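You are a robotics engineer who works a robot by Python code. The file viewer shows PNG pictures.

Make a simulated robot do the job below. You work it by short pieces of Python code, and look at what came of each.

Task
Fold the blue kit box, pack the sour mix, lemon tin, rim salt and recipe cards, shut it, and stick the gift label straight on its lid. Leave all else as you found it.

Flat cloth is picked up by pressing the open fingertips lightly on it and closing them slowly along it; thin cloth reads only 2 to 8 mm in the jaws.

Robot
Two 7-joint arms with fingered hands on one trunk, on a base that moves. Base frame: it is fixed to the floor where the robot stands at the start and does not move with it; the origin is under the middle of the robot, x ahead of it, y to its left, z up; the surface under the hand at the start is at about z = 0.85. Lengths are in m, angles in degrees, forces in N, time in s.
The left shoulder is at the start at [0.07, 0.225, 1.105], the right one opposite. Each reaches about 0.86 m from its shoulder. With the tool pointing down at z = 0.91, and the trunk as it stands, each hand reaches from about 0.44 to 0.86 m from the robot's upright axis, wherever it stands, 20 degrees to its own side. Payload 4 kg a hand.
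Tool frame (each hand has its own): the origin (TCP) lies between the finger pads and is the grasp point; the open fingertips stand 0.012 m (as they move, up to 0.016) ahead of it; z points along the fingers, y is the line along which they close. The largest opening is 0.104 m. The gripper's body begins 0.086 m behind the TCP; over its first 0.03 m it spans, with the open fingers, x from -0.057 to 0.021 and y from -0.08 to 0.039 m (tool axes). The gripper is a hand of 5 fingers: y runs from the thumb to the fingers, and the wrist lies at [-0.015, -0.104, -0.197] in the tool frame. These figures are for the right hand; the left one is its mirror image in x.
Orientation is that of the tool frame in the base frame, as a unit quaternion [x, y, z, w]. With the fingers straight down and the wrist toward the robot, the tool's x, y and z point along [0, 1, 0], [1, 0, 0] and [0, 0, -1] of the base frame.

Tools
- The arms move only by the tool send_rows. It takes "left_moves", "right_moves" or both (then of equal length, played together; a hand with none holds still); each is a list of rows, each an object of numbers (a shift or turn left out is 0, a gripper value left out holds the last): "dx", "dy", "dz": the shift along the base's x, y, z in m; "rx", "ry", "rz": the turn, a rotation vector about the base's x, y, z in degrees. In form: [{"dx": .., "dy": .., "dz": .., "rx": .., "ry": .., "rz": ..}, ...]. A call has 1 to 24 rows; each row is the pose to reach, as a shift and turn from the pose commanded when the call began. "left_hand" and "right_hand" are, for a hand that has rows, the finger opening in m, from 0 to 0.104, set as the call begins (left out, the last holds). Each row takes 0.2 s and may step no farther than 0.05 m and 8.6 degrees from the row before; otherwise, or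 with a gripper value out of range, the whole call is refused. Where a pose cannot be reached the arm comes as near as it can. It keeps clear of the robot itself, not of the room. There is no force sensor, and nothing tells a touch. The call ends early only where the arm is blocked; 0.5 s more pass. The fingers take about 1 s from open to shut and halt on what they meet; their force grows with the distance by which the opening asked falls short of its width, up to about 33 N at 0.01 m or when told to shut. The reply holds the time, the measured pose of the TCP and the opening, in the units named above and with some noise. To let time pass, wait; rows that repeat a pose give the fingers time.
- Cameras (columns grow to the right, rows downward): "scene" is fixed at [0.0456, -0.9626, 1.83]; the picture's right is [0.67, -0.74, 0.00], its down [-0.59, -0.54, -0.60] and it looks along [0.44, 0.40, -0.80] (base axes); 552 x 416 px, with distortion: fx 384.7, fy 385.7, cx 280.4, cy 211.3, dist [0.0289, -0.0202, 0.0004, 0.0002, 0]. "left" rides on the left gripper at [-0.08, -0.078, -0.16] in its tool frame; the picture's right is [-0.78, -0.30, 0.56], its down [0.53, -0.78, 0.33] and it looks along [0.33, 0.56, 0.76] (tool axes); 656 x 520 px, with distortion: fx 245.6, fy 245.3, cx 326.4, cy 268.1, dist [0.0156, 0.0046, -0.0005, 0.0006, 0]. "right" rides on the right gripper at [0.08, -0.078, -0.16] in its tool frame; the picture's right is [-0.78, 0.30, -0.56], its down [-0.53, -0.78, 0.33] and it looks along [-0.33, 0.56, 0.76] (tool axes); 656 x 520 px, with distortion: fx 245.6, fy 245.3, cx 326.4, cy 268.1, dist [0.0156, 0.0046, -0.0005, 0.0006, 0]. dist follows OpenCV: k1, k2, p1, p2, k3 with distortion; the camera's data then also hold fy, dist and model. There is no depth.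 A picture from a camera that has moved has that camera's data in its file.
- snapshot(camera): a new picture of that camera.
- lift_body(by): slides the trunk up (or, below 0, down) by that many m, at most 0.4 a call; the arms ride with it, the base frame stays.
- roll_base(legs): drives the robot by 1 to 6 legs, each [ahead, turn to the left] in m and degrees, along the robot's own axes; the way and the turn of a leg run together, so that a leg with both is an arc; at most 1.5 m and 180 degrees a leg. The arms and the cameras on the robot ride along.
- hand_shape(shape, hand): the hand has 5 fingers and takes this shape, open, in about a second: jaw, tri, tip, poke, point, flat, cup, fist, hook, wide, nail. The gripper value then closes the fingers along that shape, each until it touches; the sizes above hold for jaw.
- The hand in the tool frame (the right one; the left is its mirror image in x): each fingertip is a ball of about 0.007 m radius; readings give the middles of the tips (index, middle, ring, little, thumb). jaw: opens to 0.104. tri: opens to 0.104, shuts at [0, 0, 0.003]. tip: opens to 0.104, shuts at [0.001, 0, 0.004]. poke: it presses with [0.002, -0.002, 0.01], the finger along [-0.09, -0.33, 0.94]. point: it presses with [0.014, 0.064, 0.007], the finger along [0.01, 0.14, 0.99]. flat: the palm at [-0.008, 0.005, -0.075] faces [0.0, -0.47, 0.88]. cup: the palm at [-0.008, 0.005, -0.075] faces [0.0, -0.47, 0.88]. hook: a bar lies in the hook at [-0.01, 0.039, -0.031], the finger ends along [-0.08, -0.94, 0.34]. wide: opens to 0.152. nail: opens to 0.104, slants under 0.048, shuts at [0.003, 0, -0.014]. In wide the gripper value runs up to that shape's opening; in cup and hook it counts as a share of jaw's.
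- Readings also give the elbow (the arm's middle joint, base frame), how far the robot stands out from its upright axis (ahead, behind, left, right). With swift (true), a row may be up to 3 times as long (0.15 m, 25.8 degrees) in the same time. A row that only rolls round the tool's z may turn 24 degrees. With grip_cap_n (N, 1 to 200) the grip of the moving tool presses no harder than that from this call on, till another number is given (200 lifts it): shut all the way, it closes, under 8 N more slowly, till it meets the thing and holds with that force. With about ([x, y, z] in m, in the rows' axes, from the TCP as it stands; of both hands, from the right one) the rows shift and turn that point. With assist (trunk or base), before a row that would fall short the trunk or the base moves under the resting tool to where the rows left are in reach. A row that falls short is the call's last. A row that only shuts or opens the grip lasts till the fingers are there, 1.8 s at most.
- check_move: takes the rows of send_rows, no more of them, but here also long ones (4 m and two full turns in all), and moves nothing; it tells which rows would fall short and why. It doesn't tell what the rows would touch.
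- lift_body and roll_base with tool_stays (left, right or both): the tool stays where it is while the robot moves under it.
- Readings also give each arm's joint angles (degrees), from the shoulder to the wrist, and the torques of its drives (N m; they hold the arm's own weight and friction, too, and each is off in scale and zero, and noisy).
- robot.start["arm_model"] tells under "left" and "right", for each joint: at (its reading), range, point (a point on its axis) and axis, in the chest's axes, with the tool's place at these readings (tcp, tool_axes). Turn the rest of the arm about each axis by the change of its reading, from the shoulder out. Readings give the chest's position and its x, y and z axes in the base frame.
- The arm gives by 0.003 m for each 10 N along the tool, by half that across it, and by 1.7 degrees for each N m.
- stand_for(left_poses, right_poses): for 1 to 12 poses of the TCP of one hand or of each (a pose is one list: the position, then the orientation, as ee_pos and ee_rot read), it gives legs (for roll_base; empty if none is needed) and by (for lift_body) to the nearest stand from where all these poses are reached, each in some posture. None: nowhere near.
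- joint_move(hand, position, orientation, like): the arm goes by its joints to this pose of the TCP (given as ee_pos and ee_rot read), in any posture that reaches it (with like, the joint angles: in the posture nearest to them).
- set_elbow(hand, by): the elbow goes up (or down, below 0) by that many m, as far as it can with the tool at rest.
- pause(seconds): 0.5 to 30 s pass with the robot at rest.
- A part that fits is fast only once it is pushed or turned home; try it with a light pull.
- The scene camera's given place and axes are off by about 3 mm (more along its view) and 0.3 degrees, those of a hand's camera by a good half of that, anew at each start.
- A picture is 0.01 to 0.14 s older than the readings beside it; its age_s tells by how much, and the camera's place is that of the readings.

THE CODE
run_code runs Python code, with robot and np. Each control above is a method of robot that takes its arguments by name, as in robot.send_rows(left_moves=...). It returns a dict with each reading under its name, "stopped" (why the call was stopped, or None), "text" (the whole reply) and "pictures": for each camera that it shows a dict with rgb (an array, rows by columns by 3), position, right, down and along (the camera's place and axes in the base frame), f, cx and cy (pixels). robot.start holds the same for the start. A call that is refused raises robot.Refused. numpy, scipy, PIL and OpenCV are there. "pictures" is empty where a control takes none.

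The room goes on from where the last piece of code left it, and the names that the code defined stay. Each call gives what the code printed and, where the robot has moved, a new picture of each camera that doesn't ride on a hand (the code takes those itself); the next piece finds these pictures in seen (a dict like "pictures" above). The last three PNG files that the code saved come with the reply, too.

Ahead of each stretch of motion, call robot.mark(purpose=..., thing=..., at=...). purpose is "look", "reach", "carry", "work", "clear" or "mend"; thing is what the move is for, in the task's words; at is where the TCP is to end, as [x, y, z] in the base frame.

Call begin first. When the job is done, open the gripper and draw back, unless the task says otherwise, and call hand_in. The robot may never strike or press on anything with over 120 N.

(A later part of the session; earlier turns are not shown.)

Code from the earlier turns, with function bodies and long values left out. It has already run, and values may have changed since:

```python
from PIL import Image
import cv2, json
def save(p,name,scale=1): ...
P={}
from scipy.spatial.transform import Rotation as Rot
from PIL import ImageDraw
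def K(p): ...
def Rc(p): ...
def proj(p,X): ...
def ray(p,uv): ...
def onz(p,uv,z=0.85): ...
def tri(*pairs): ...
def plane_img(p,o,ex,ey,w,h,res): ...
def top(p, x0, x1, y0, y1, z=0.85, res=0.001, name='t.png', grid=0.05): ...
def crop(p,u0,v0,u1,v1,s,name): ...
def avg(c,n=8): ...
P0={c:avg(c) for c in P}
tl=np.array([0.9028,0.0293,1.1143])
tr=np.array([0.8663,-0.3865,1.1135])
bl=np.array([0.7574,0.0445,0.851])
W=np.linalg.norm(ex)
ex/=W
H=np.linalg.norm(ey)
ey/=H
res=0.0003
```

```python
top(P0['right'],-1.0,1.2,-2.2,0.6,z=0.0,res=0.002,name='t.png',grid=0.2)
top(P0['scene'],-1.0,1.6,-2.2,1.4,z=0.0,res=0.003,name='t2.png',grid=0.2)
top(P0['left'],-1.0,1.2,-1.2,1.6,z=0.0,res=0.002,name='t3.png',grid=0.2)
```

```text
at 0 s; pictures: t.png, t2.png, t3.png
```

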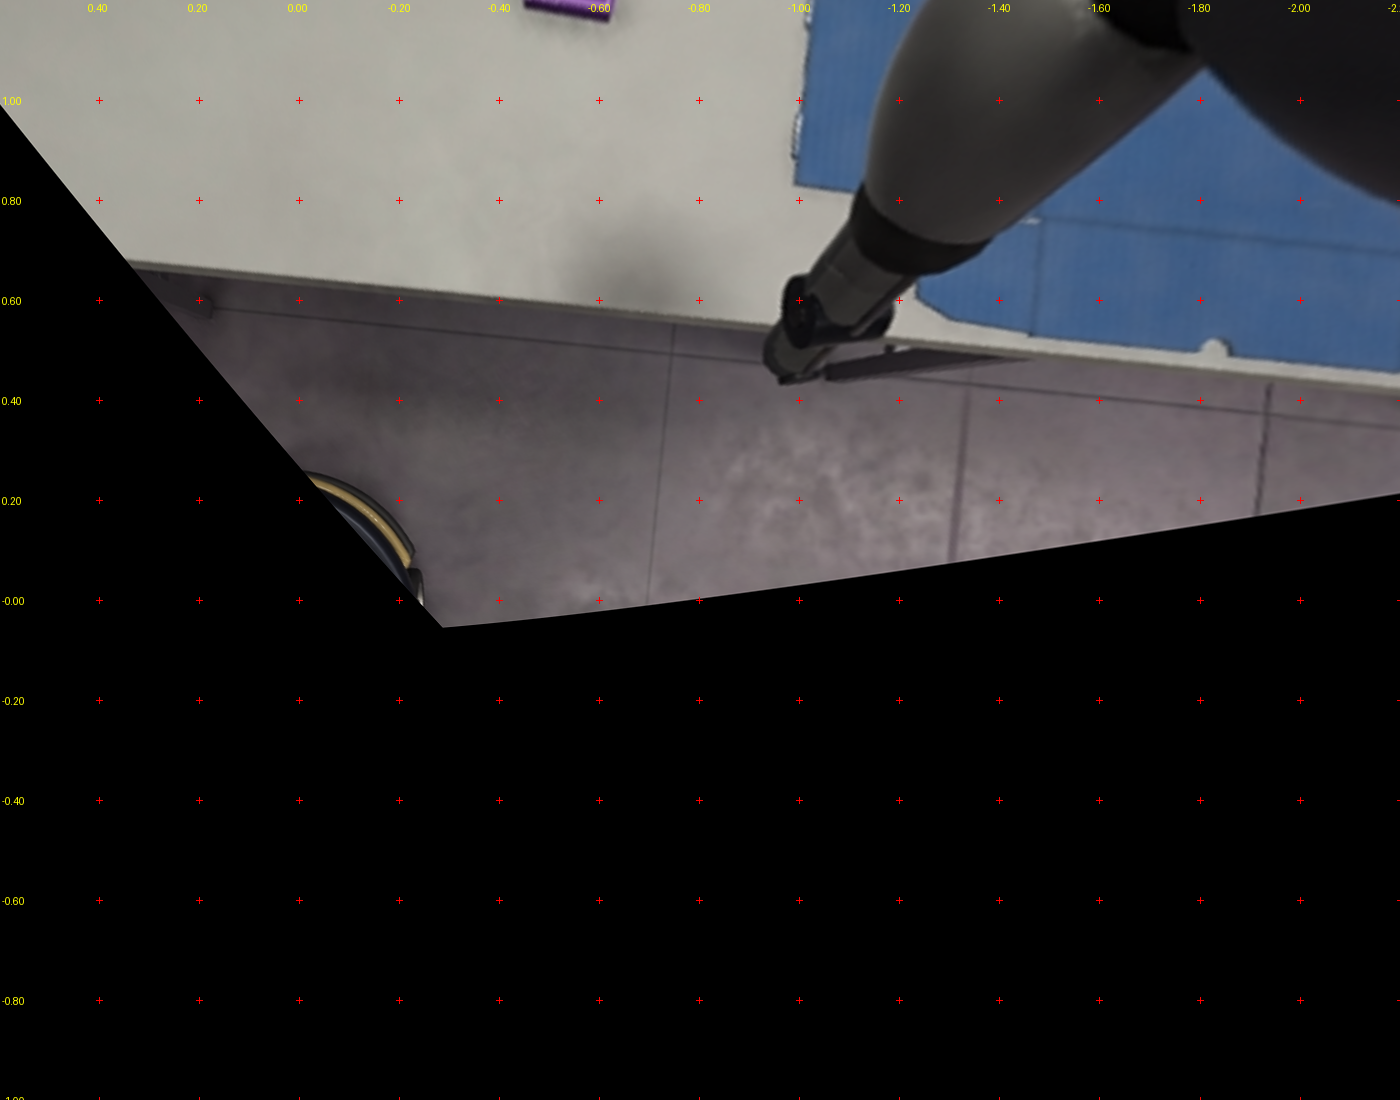

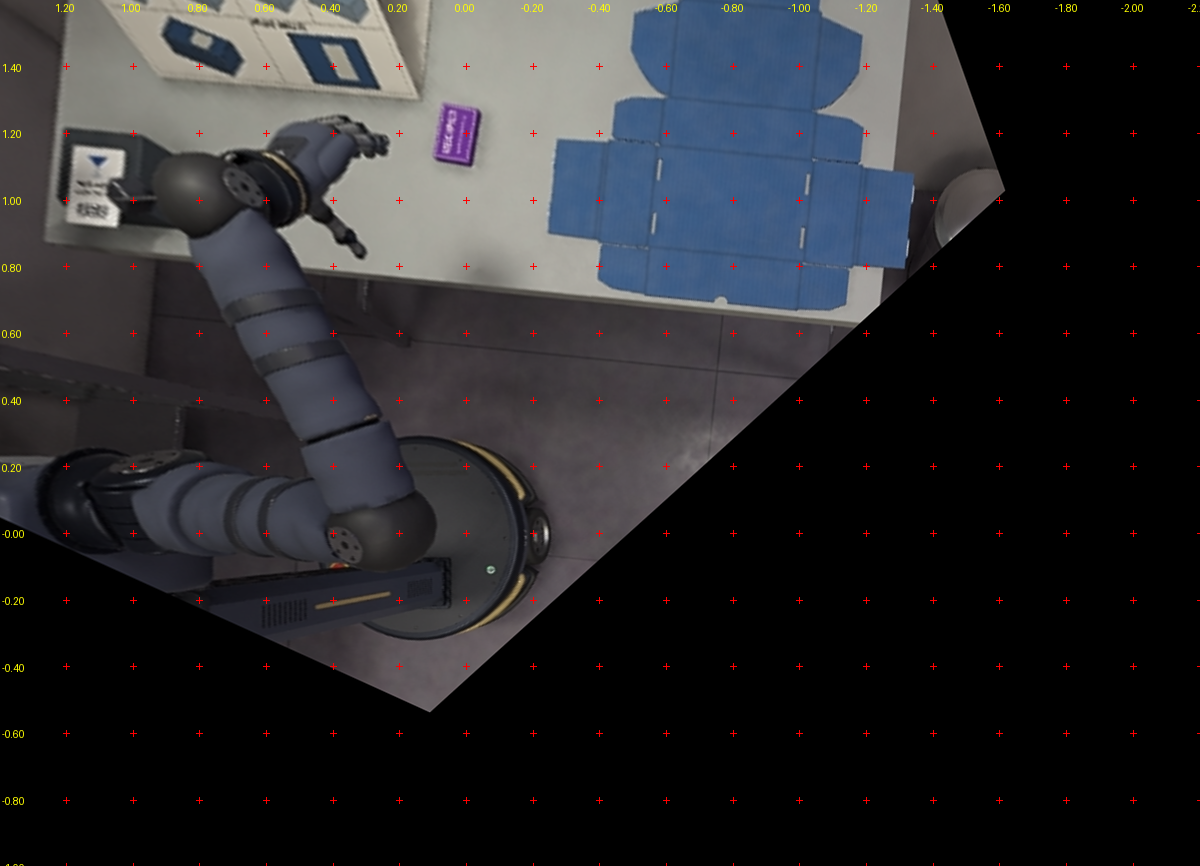

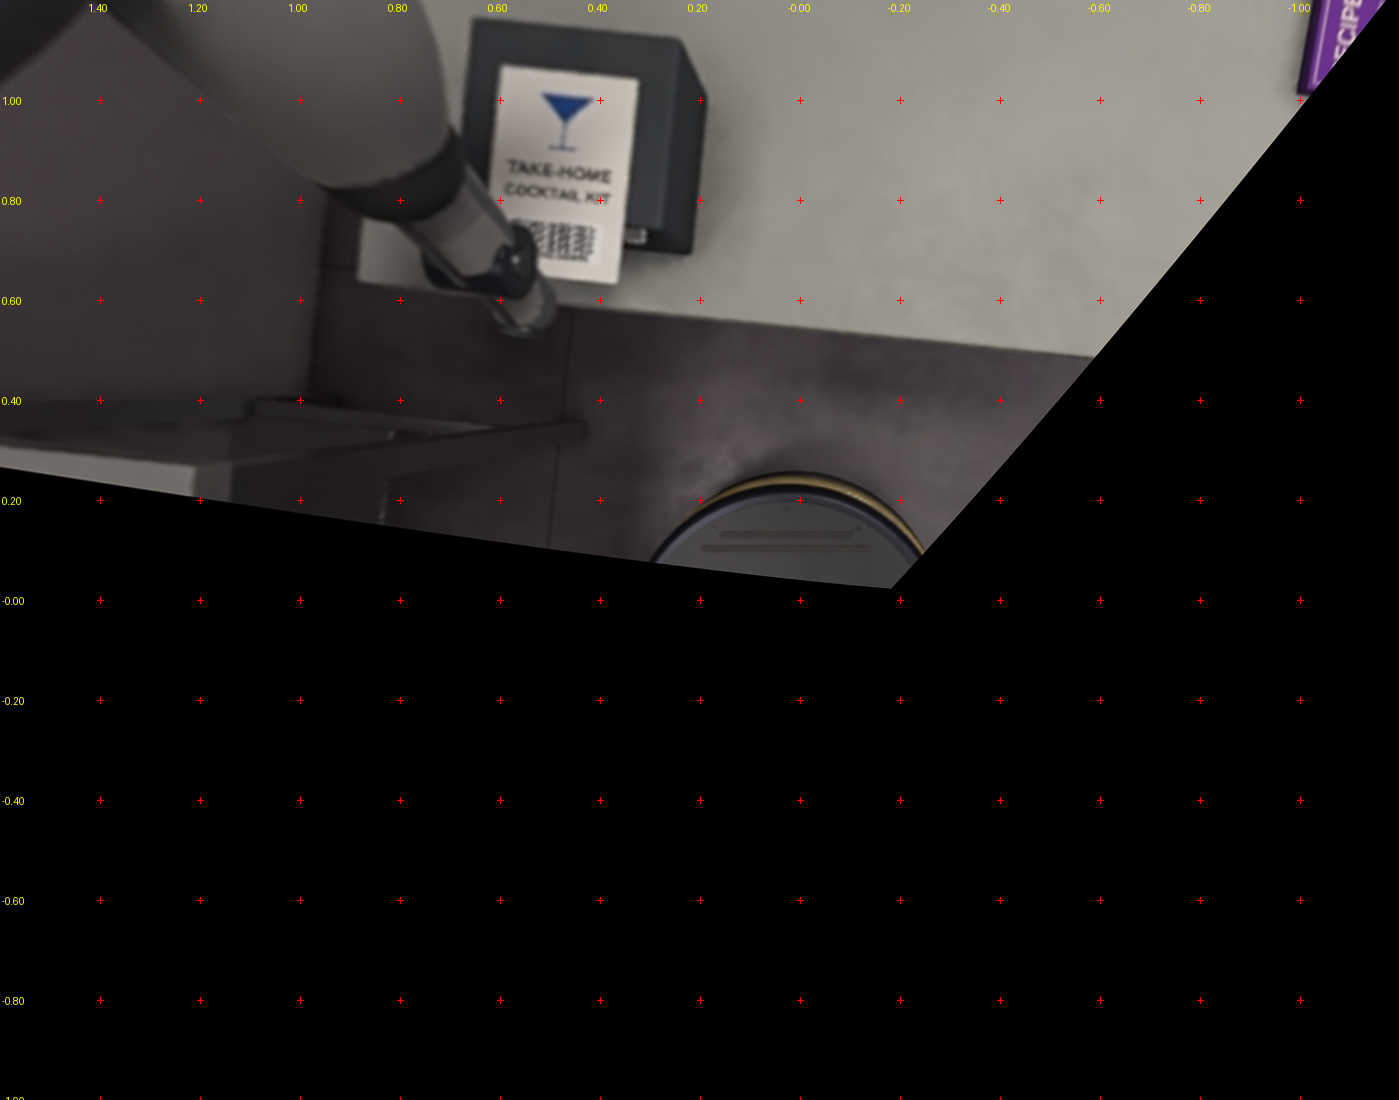

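```python
S=dict(robot.start)
def upd(r):
    global S
    S.update({k:v for k,v in r.items() if k!='pictures'})
    if r.get('stopped'): print('STOPPED:',r['stopped'])
    return r
def show(keys=('time_s','left_ee_pos','left_ee_rot','left_width','right_ee_pos','right_ee_rot','right_width','robot x, y, heading','chest position')):
    for k in keys: print(k,np.round(S[k],4).tolist())
robot.mark(purpose='reach',thing='blue kit box',at=[0.47,-0.89,1.12])
r=upd(robot.roll_base(legs=[[0,-92.9]]))
print(r['text'])
for c in ['left','right']:
    P[c]=robot.snapshot(camera=c)['pictures'][c]; save(P[c],c+'.png',2)
P1={c:avg(c) for c in P}
```

```text
time_s: 4.2
left_ee_pos: [-0.0359, -0.5046, 1.1241]
left_ee_rot: [1.0, -0.023, 0.001, 0.001]
left_width: 0.1039
left_shape: jaw
left_fingertips: [[-0.0067, 0.058, 0.0018], [0.0107, 0.059, 0.0038], [0.0285, 0.0602, -0.0004], [0.0439, 0.0572, -0.0192], [0.0002, -0.0586, 0.0017]]
left_joint angles: [98.0, 10.7, -59.3, 97.1, 61.8, -115.2, 72.2]
left_joint torques: [15.45, 2.27, 5.29, -1.47, -0.46, 0.24, -0.02]
left_elbow: [0.2502, -0.4075, 1.1591]
right_ee_pos: [-0.4727, -0.4041, 1.1065]
right_ee_rot: [1.0, -0.023, 0.001, 0.0]
right_width: 0.1036
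right_shape: jaw
right_fingertips: [[0.0056, 0.0577, 0.0037], [-0.0106, 0.0593, 0.004], [-0.0281, 0.0589, -0.0001], [-0.0428, 0.0566, -0.0193], [0.0004, -0.0593, 0.0011]]
right_joint angles: [30.2, 106.7, -4.7, 109.7, 102.3, -73.7, 18.3]
right_joint torques: [4.33, 11.2, 7.12, -1.88, -0.25, 0.82, -0.03]
right_elbow: [-0.5403, -0.0169, 1.1969]
trunk travel left (down, up): [-0.6, 0.34]
robot x, y, heading: [-0.0009, 0.0014, -92.8]
stands out: [0.582, 0.27, 0.336, 0.613]
chest position: [-0.0006, 0.0009, 1.1045]
chest axes: [[-0.0464, -0.9989, 0.0001], [0.9989, -0.0464, 0.0008], [-0.0008, 0.0001, 1.0]]
at 4 s; pictures: scene, left.png, right.png
```

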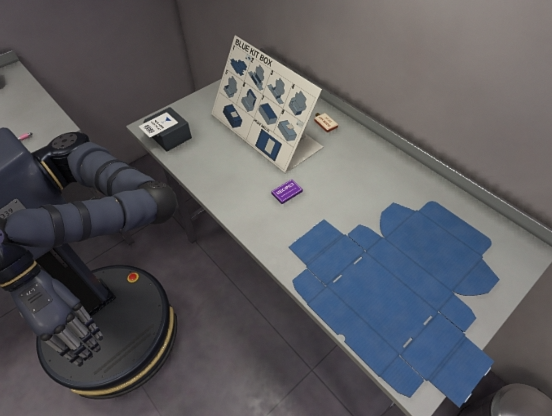

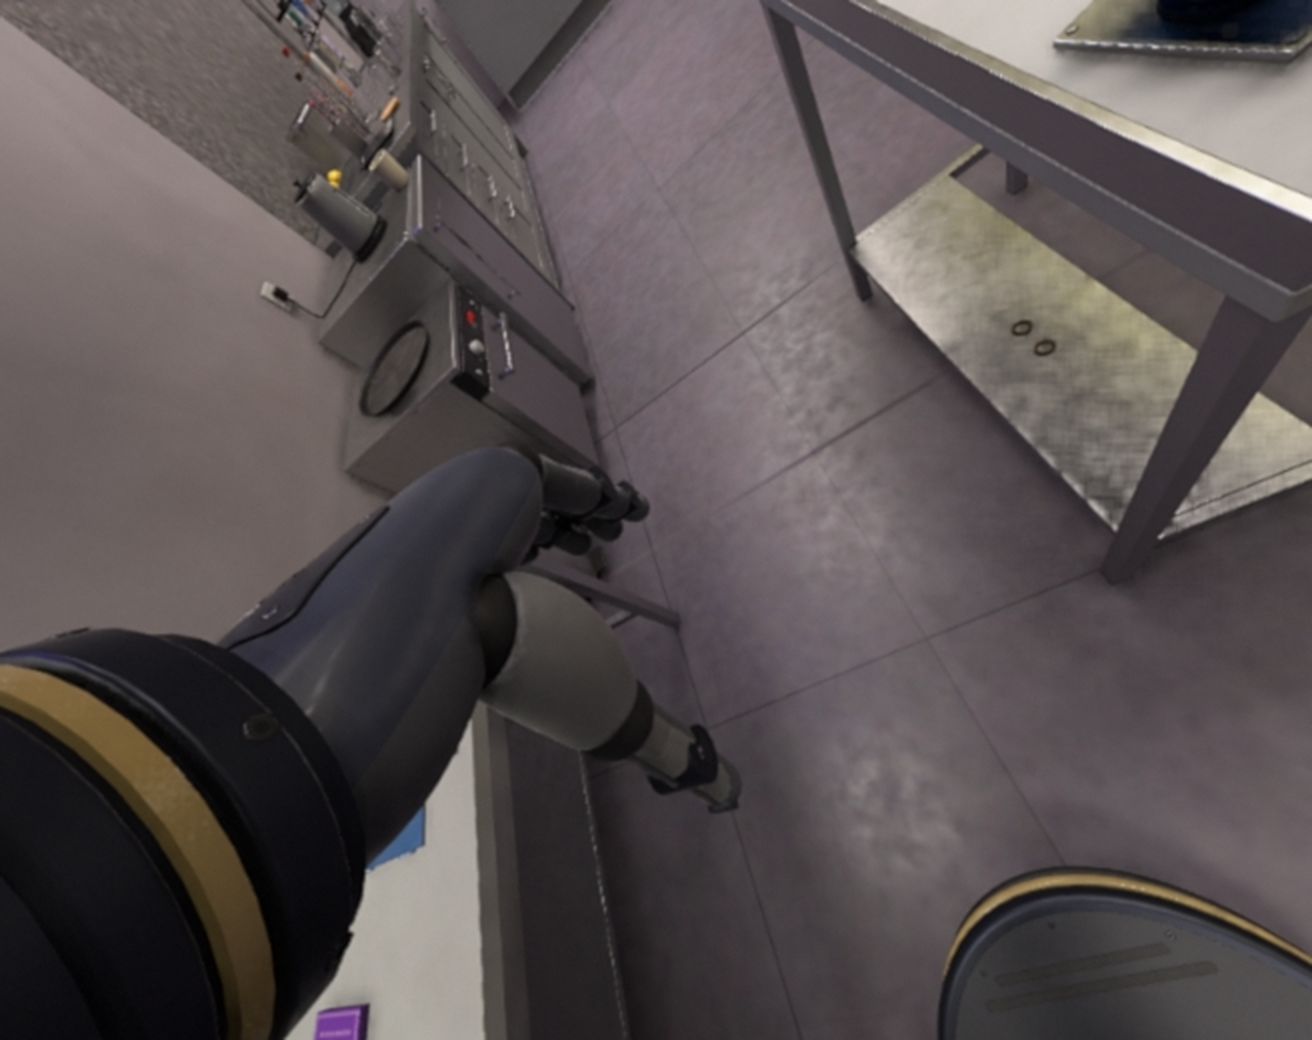

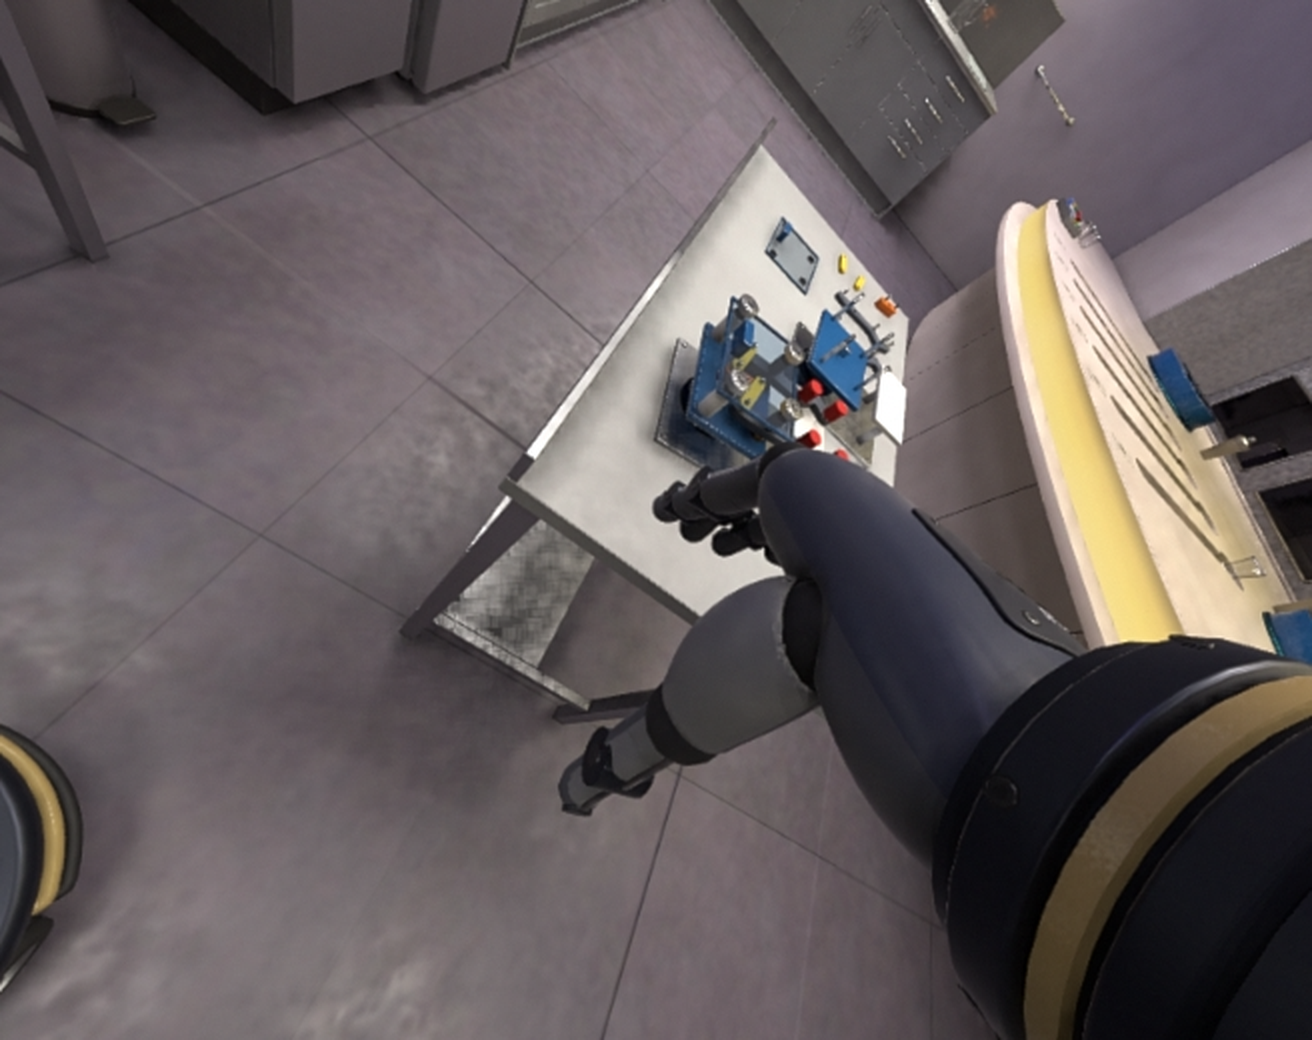

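```python
print('corner top',tri((P1['right'],(254,239)),(P1['left'],(651,144))))
print('foot',onz(P1['right'],(206,319),0),onz(P1['left'],(558,291),0),onz(P1['left'],(433,150),0))
print('rail near',tri((P1['right'],(264,228)),(P1['left'],(655,105))))
print('plate corner',tri((P1['right'],(327.5,219.5)),(P1['left'],(645,27))),tri((P1['right'],(341,169)),(P1['left'],(528,21))))
top(P1['right'],-1.4,0.2,-2.2,0.2,z=0.86,res=0.002,name='t.png',grid=0.1)
crop(P1['scene'],0,30,200,200,6,'c.png')
```

```text
corner top (array([-0.42028308, -0.59450554,  0.84861977]), [0.17931110095268016, 0.2634708122149279])
foot [-0.47397439 -0.61428737  0.        ] [-0.44754742 -0.6144955   0.        ] [-0.55294906 -1.62247166  0.        ]
rail near (array([-0.42524351, -0.61032432,  0.88797248]), [4.410138547008411, 6.796947581563512])
plate corner (array([-0.54691431, -0.75055152,  0.85117443]), [0.25879395097396185, 0.5058165225248531]) (array([-0.53021509, -0.93819469,  0.85108909]), [1.1900620962076498, 2.0865405691346024])
at 4 s; pictures: t.png, c.png
```

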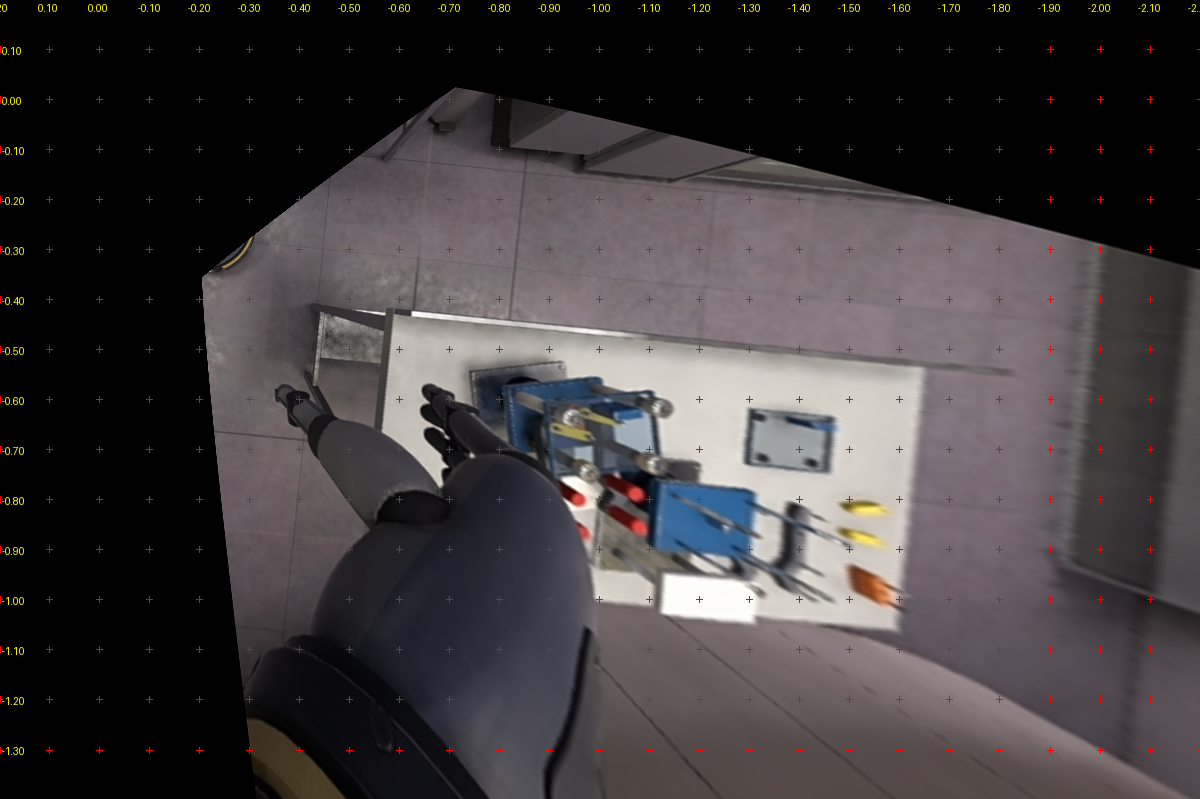

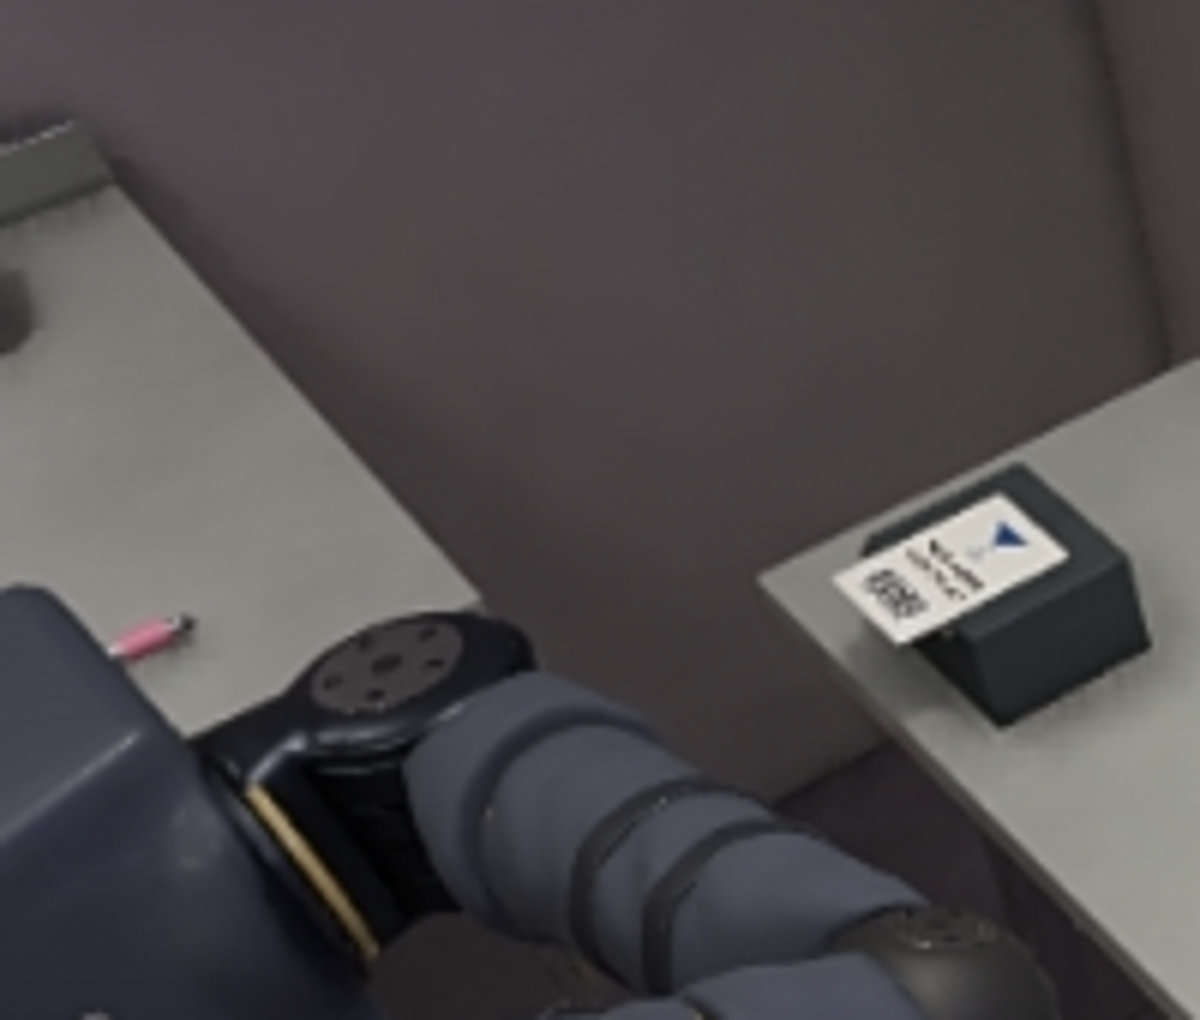

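```python
from scipy.optimize import least_squares
AM=robot.start['arm_model']
def fk(h,q,full=False):
    m=AM[h]; R=np.eye(3); t=np.zeros(3); pts=[]; axs=[]
    for i in range(7):
        p=np.array(m['point'][i]); a=np.array(m['axis'][i]); a=a/np.linalg.norm(a)
        pts.append(R@p+t); axs.append(R@a)
        Ri=Rot.from_rotvec(a*np.radians(q[i]-m['at'][i])).as_matrix()
        t=t+R@(p-Ri@p); R=R@Ri
    T0=np.array(m['tool_axes']).T
    u,s,vt=np.linalg.svd(T0);T0=u@vt
    if full: return R@np.array(m['tcp'])+t,R@T0,np.array(pts),np.array(axs)
    return R@np.array(m['tcp'])+t,R@T0
def chest(): return np.array(S['chest position']),np.array(S['chest axes']).T
for h in ['left','right']:
    p,R=fk(h,S[h+'_joint angles']); c,C=chest(); print(c+C@p,S[h+'_ee_pos'],Rot.from_matrix(C@R).as_quat(),S[h+'_ee_rot'])
    print(np.round(fk(h,[0]*7,True)[2],3),np.round(fk(h,[0]*7,True)[3],2),np.round(fk(h,[0]*7)[0],3),np.round(fk(h,[0]*7)[1],2))
# table frame
TH=np.radians(-5.67); RT=Rot.from_euler('z',TH).as_matrix(); OT=np.array([0.357,-1.108,0.85])
def T2B(p): return OT+np.asarray(p,float)@RT.T
def B2T(p): return (np.asarray(p,float)-OT)@RT
def topT(p,X0,X1,Y0,Y1,z=0.0,res=0.001,name='t.png',grid=0.05):
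    w=int((Y1-Y0)/res);h=int((X1-X0)/res)
    im=Image.fromarray(plane_img(p,T2B([X1,Y1,z]),-RT[:,1],-RT[:,0],w,h,res)); d=ImageDraw.Draw(im)
    if grid:
        for x in np.arange(np.ceil(X0/grid)*grid,X1,grid):
            v=(X1-x)/res; d.text((2,v-5),'%.2f'%x,fill=(255,255,0))
            for y in np.arange(np.ceil(Y0/grid)*grid,Y1,grid):
                u=(Y1-y)/res; d.line([u-3,v,u+3,v],fill=(255,0,0)); d.line([u,v-3,u,v+3],fill=(255,0,0))
        for y in np.arange(np.ceil(Y0/grid)*grid,Y1,grid):
            d.text(((Y1-y)/res-12,2),'%.2f'%y,fill=(255,255,0))
    if name: im.save(name)
    return im
topT(P1['scene'],-0.05,0.7,-0.1,1.4,res=0.001)
```

```text
[-0.03482843 -0.50430585  1.12433507] [-0.0359, -0.5046, 1.1241] [ 9.99753790e-01 -2.21862964e-02  7.52274332e-05  3.48451160e-04] [1.0, -0.023, 0.001, 0.001]
[[ 0.07   0.155  0.   ]
 [ 0.07   0.225 -0.   ]
 [ 0.07   0.225 -0.099]
 [ 0.09   0.225 -0.33 ]
 [ 0.07   0.225 -0.429]
 [ 0.07   0.225 -0.64 ]
 [ 0.07   0.225 -0.695]] [[ 0. -1.  0.]
 [ 1.  0.  0.]
 [-0.  0.  1.]
 [-0. -1.  0.]
 [-0.  0.  1.]
 [-0. -1.  0.]
 [-0.  0.  1.]] [ 0.035  0.21  -0.86 ] [[ 0.   0.8 -0.6]
 [ 1.  -0.  -0. ]
 [-0.  -0.6 -0.8]]
[-0.47076175 -0.40354588  1.10597553] [-0.4727, -0.4041, 1.1065] [ 9.99731646e-01 -2.31201017e-02  1.44698226e-03 -4.77192592e-05] [1.0, -0.023, 0.001, 0.0]
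[[ 0.07  -0.155  0.   ]
 [ 0.07  -0.225  0.   ]
 [ 0.07  -0.225 -0.099]
 [ 0.09  -0.225 -0.33 ]
 [ 0.07  -0.225 -0.429]
 [ 0.07  -0.225 -0.64 ]
 [ 0.07  -0.225 -0.695]] [[ 0. -1.  0.]
 [-1. -0. -0.]
 [ 0. -0. -1.]
 [-0. -1.  0.]
 [ 0. -0. -1.]
 [-0. -1.  0.]
 [ 0. -0. -1.]] [ 0.035 -0.21  -0.86 ] [[-0.   0.8 -0.6]
 [ 1.  -0.  -0. ]
 [-0.  -0.6 -0.8]]
at 4 s; pictures: t.png
```

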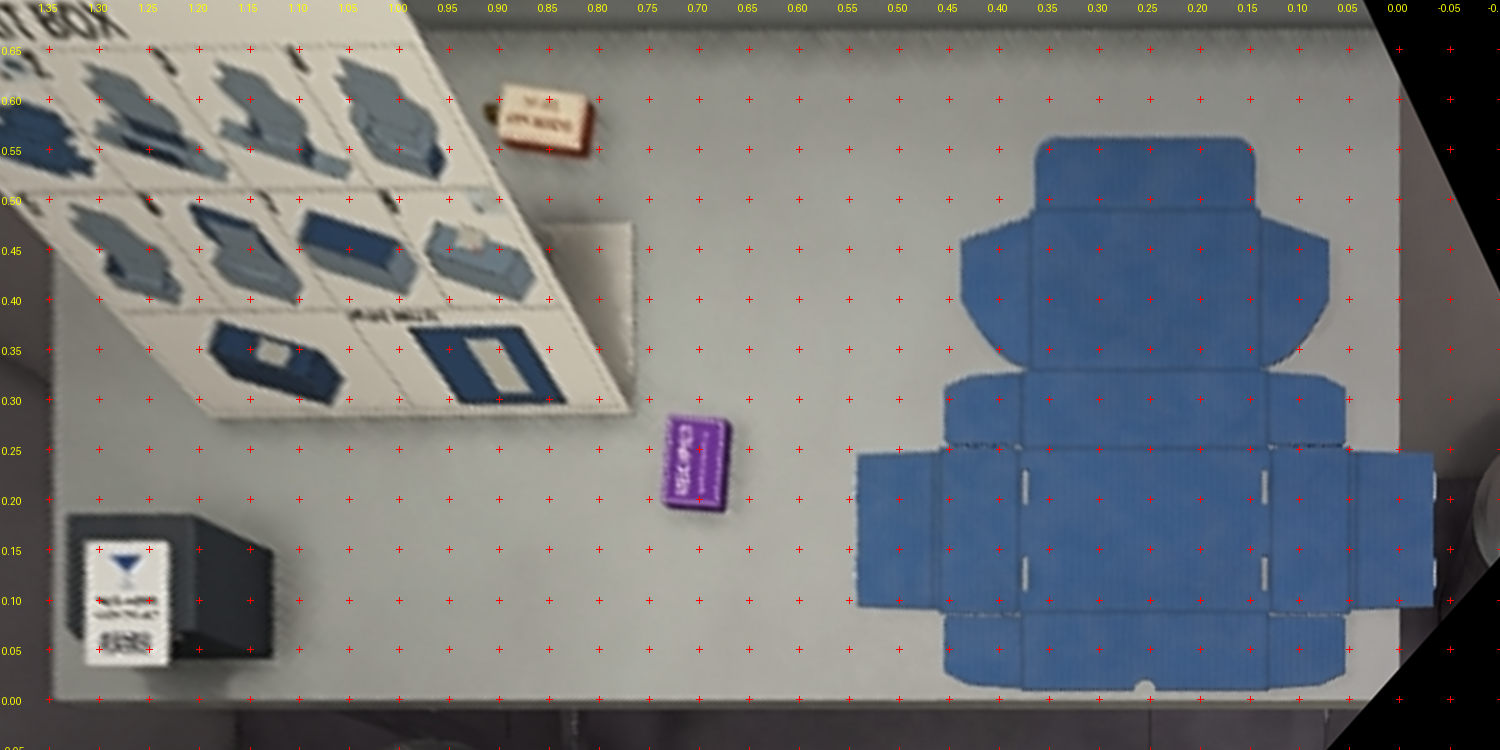

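```python
robot.mark(purpose='reach',thing='blue kit box',at=[0.47,-0.89,1.27])
upd(robot.lift_body(by=0.15))
x,y,hd=S['robot x, y, heading']; tg=T2B([-0.42,0.25,0])
d=tg[:2]-[x,y]; a=np.degrees(np.arctan2(d[1],d[0])); print(tg,a,np.linalg.norm(d))
upd(robot.roll_base(legs=[[float(np.linalg.norm(d)),0],[0,float(-5.67-hd)]]))
show()
P2={c:avg(c) for c in P}
save(P2['left'],'l.png',2);save(P2['right'],'r.png',2)
print(B2T(S['robot x, y, heading'][:2]+[0]))
```

```text
[-0.03624544 -0.81772768  0.85      ] -92.47078596570323 0.8198899007132869
time_s 14.7
left_ee_pos [0.4716, -0.8634, 1.2739]
left_ee_rot [0.732, 0.681, -0.001, 0.0]
left_width 0.1039
right_ee_pos [0.3599, -1.2972, 1.2567]
right_ee_rot [0.733, 0.68, 0.001, 0.0]
right_width 0.1036
robot x, y, heading [-0.0349, -0.8145, -4.4]
chest position [-0.0325, -0.8144, 1.2524]
[-0.41898003  0.25334481 -0.85      ]
at 15 s; pictures: scene, l.png, r.png
```

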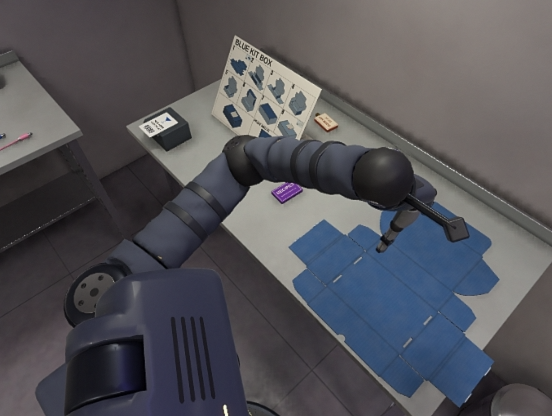

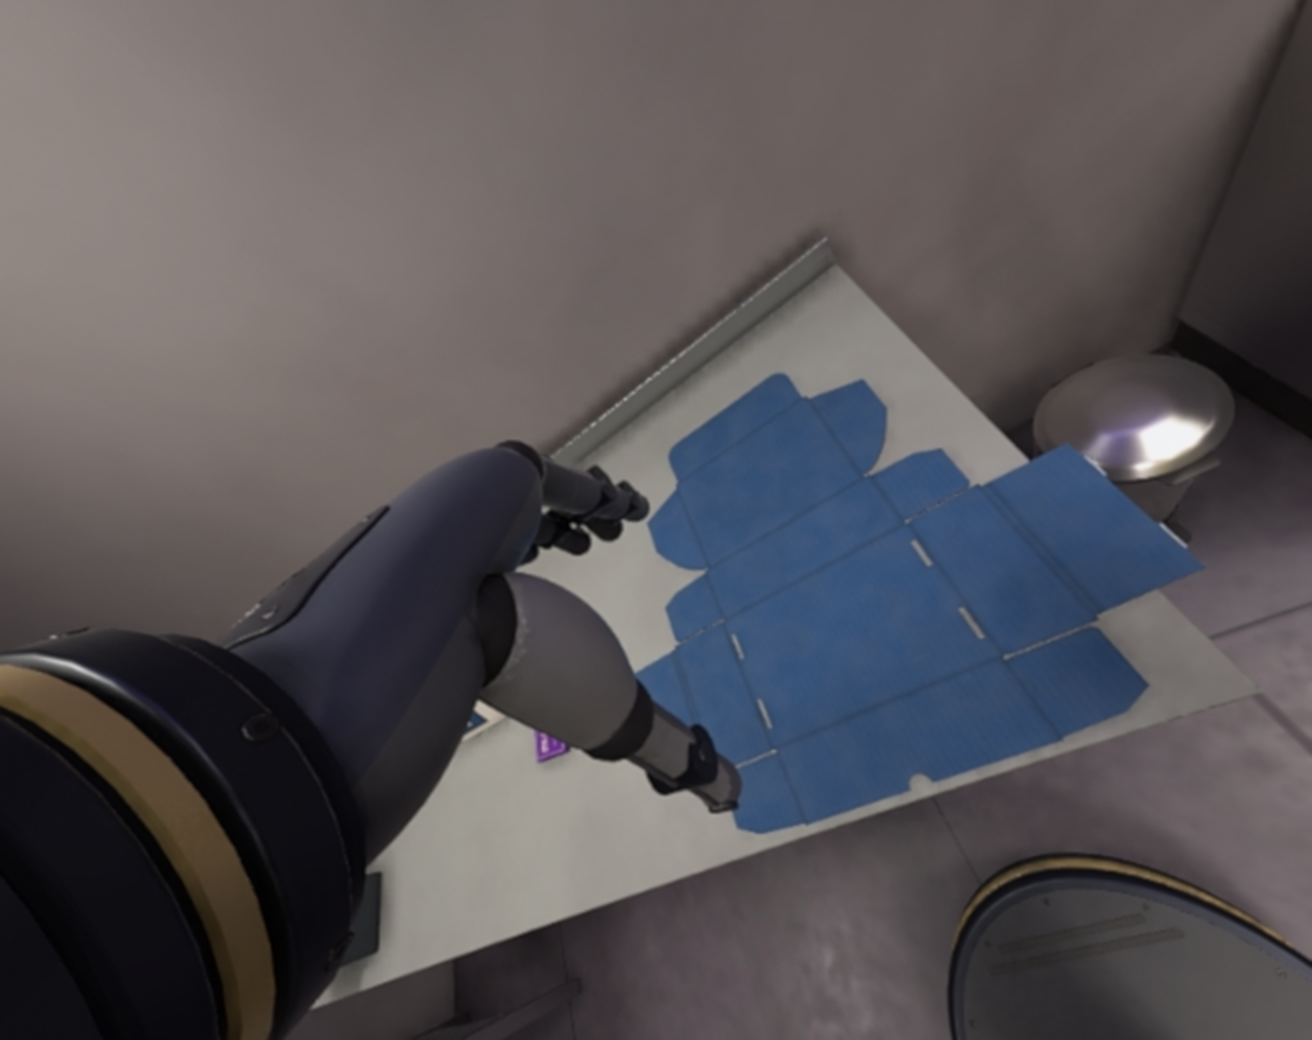

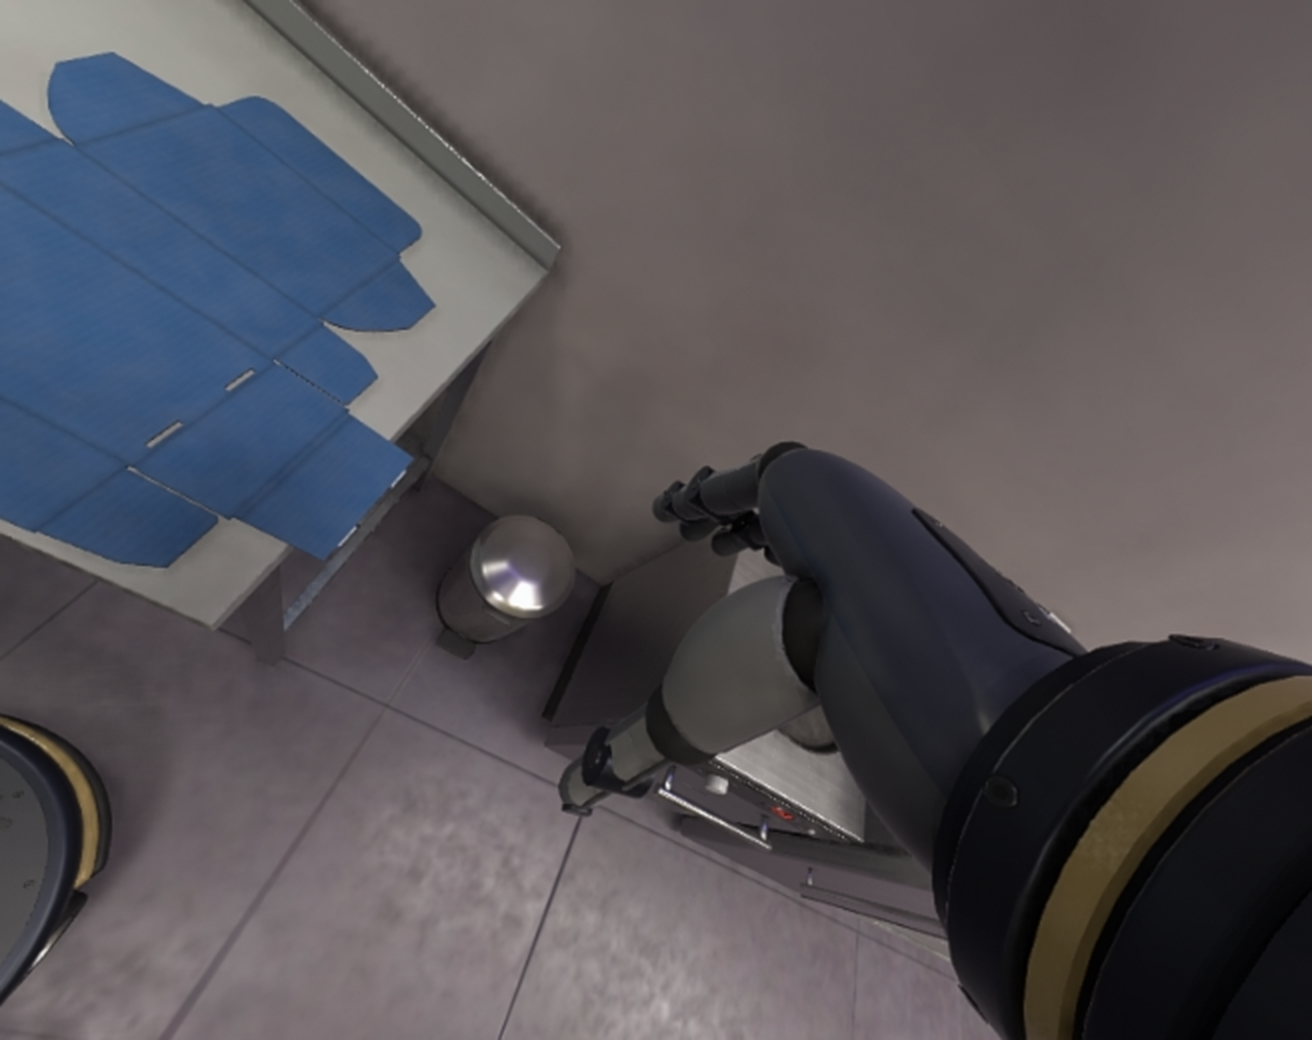

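```python
topT(P1['scene'],-0.02,0.6,-0.06,0.58,z=0.002,res=0.0005,name='t1.png',grid=0.05)
topT(P2['left'],-0.02,0.6,-0.06,0.58,z=0.002,res=0.0005,name='t2.png',grid=0.05)
topT(P2['right'],-0.02,0.6,-0.06,0.58,z=0.002,res=0.0005,name='t3.png',grid=0.05)
```

```text
at 15 s; pictures: t1.png, t2.png, t3.png
```

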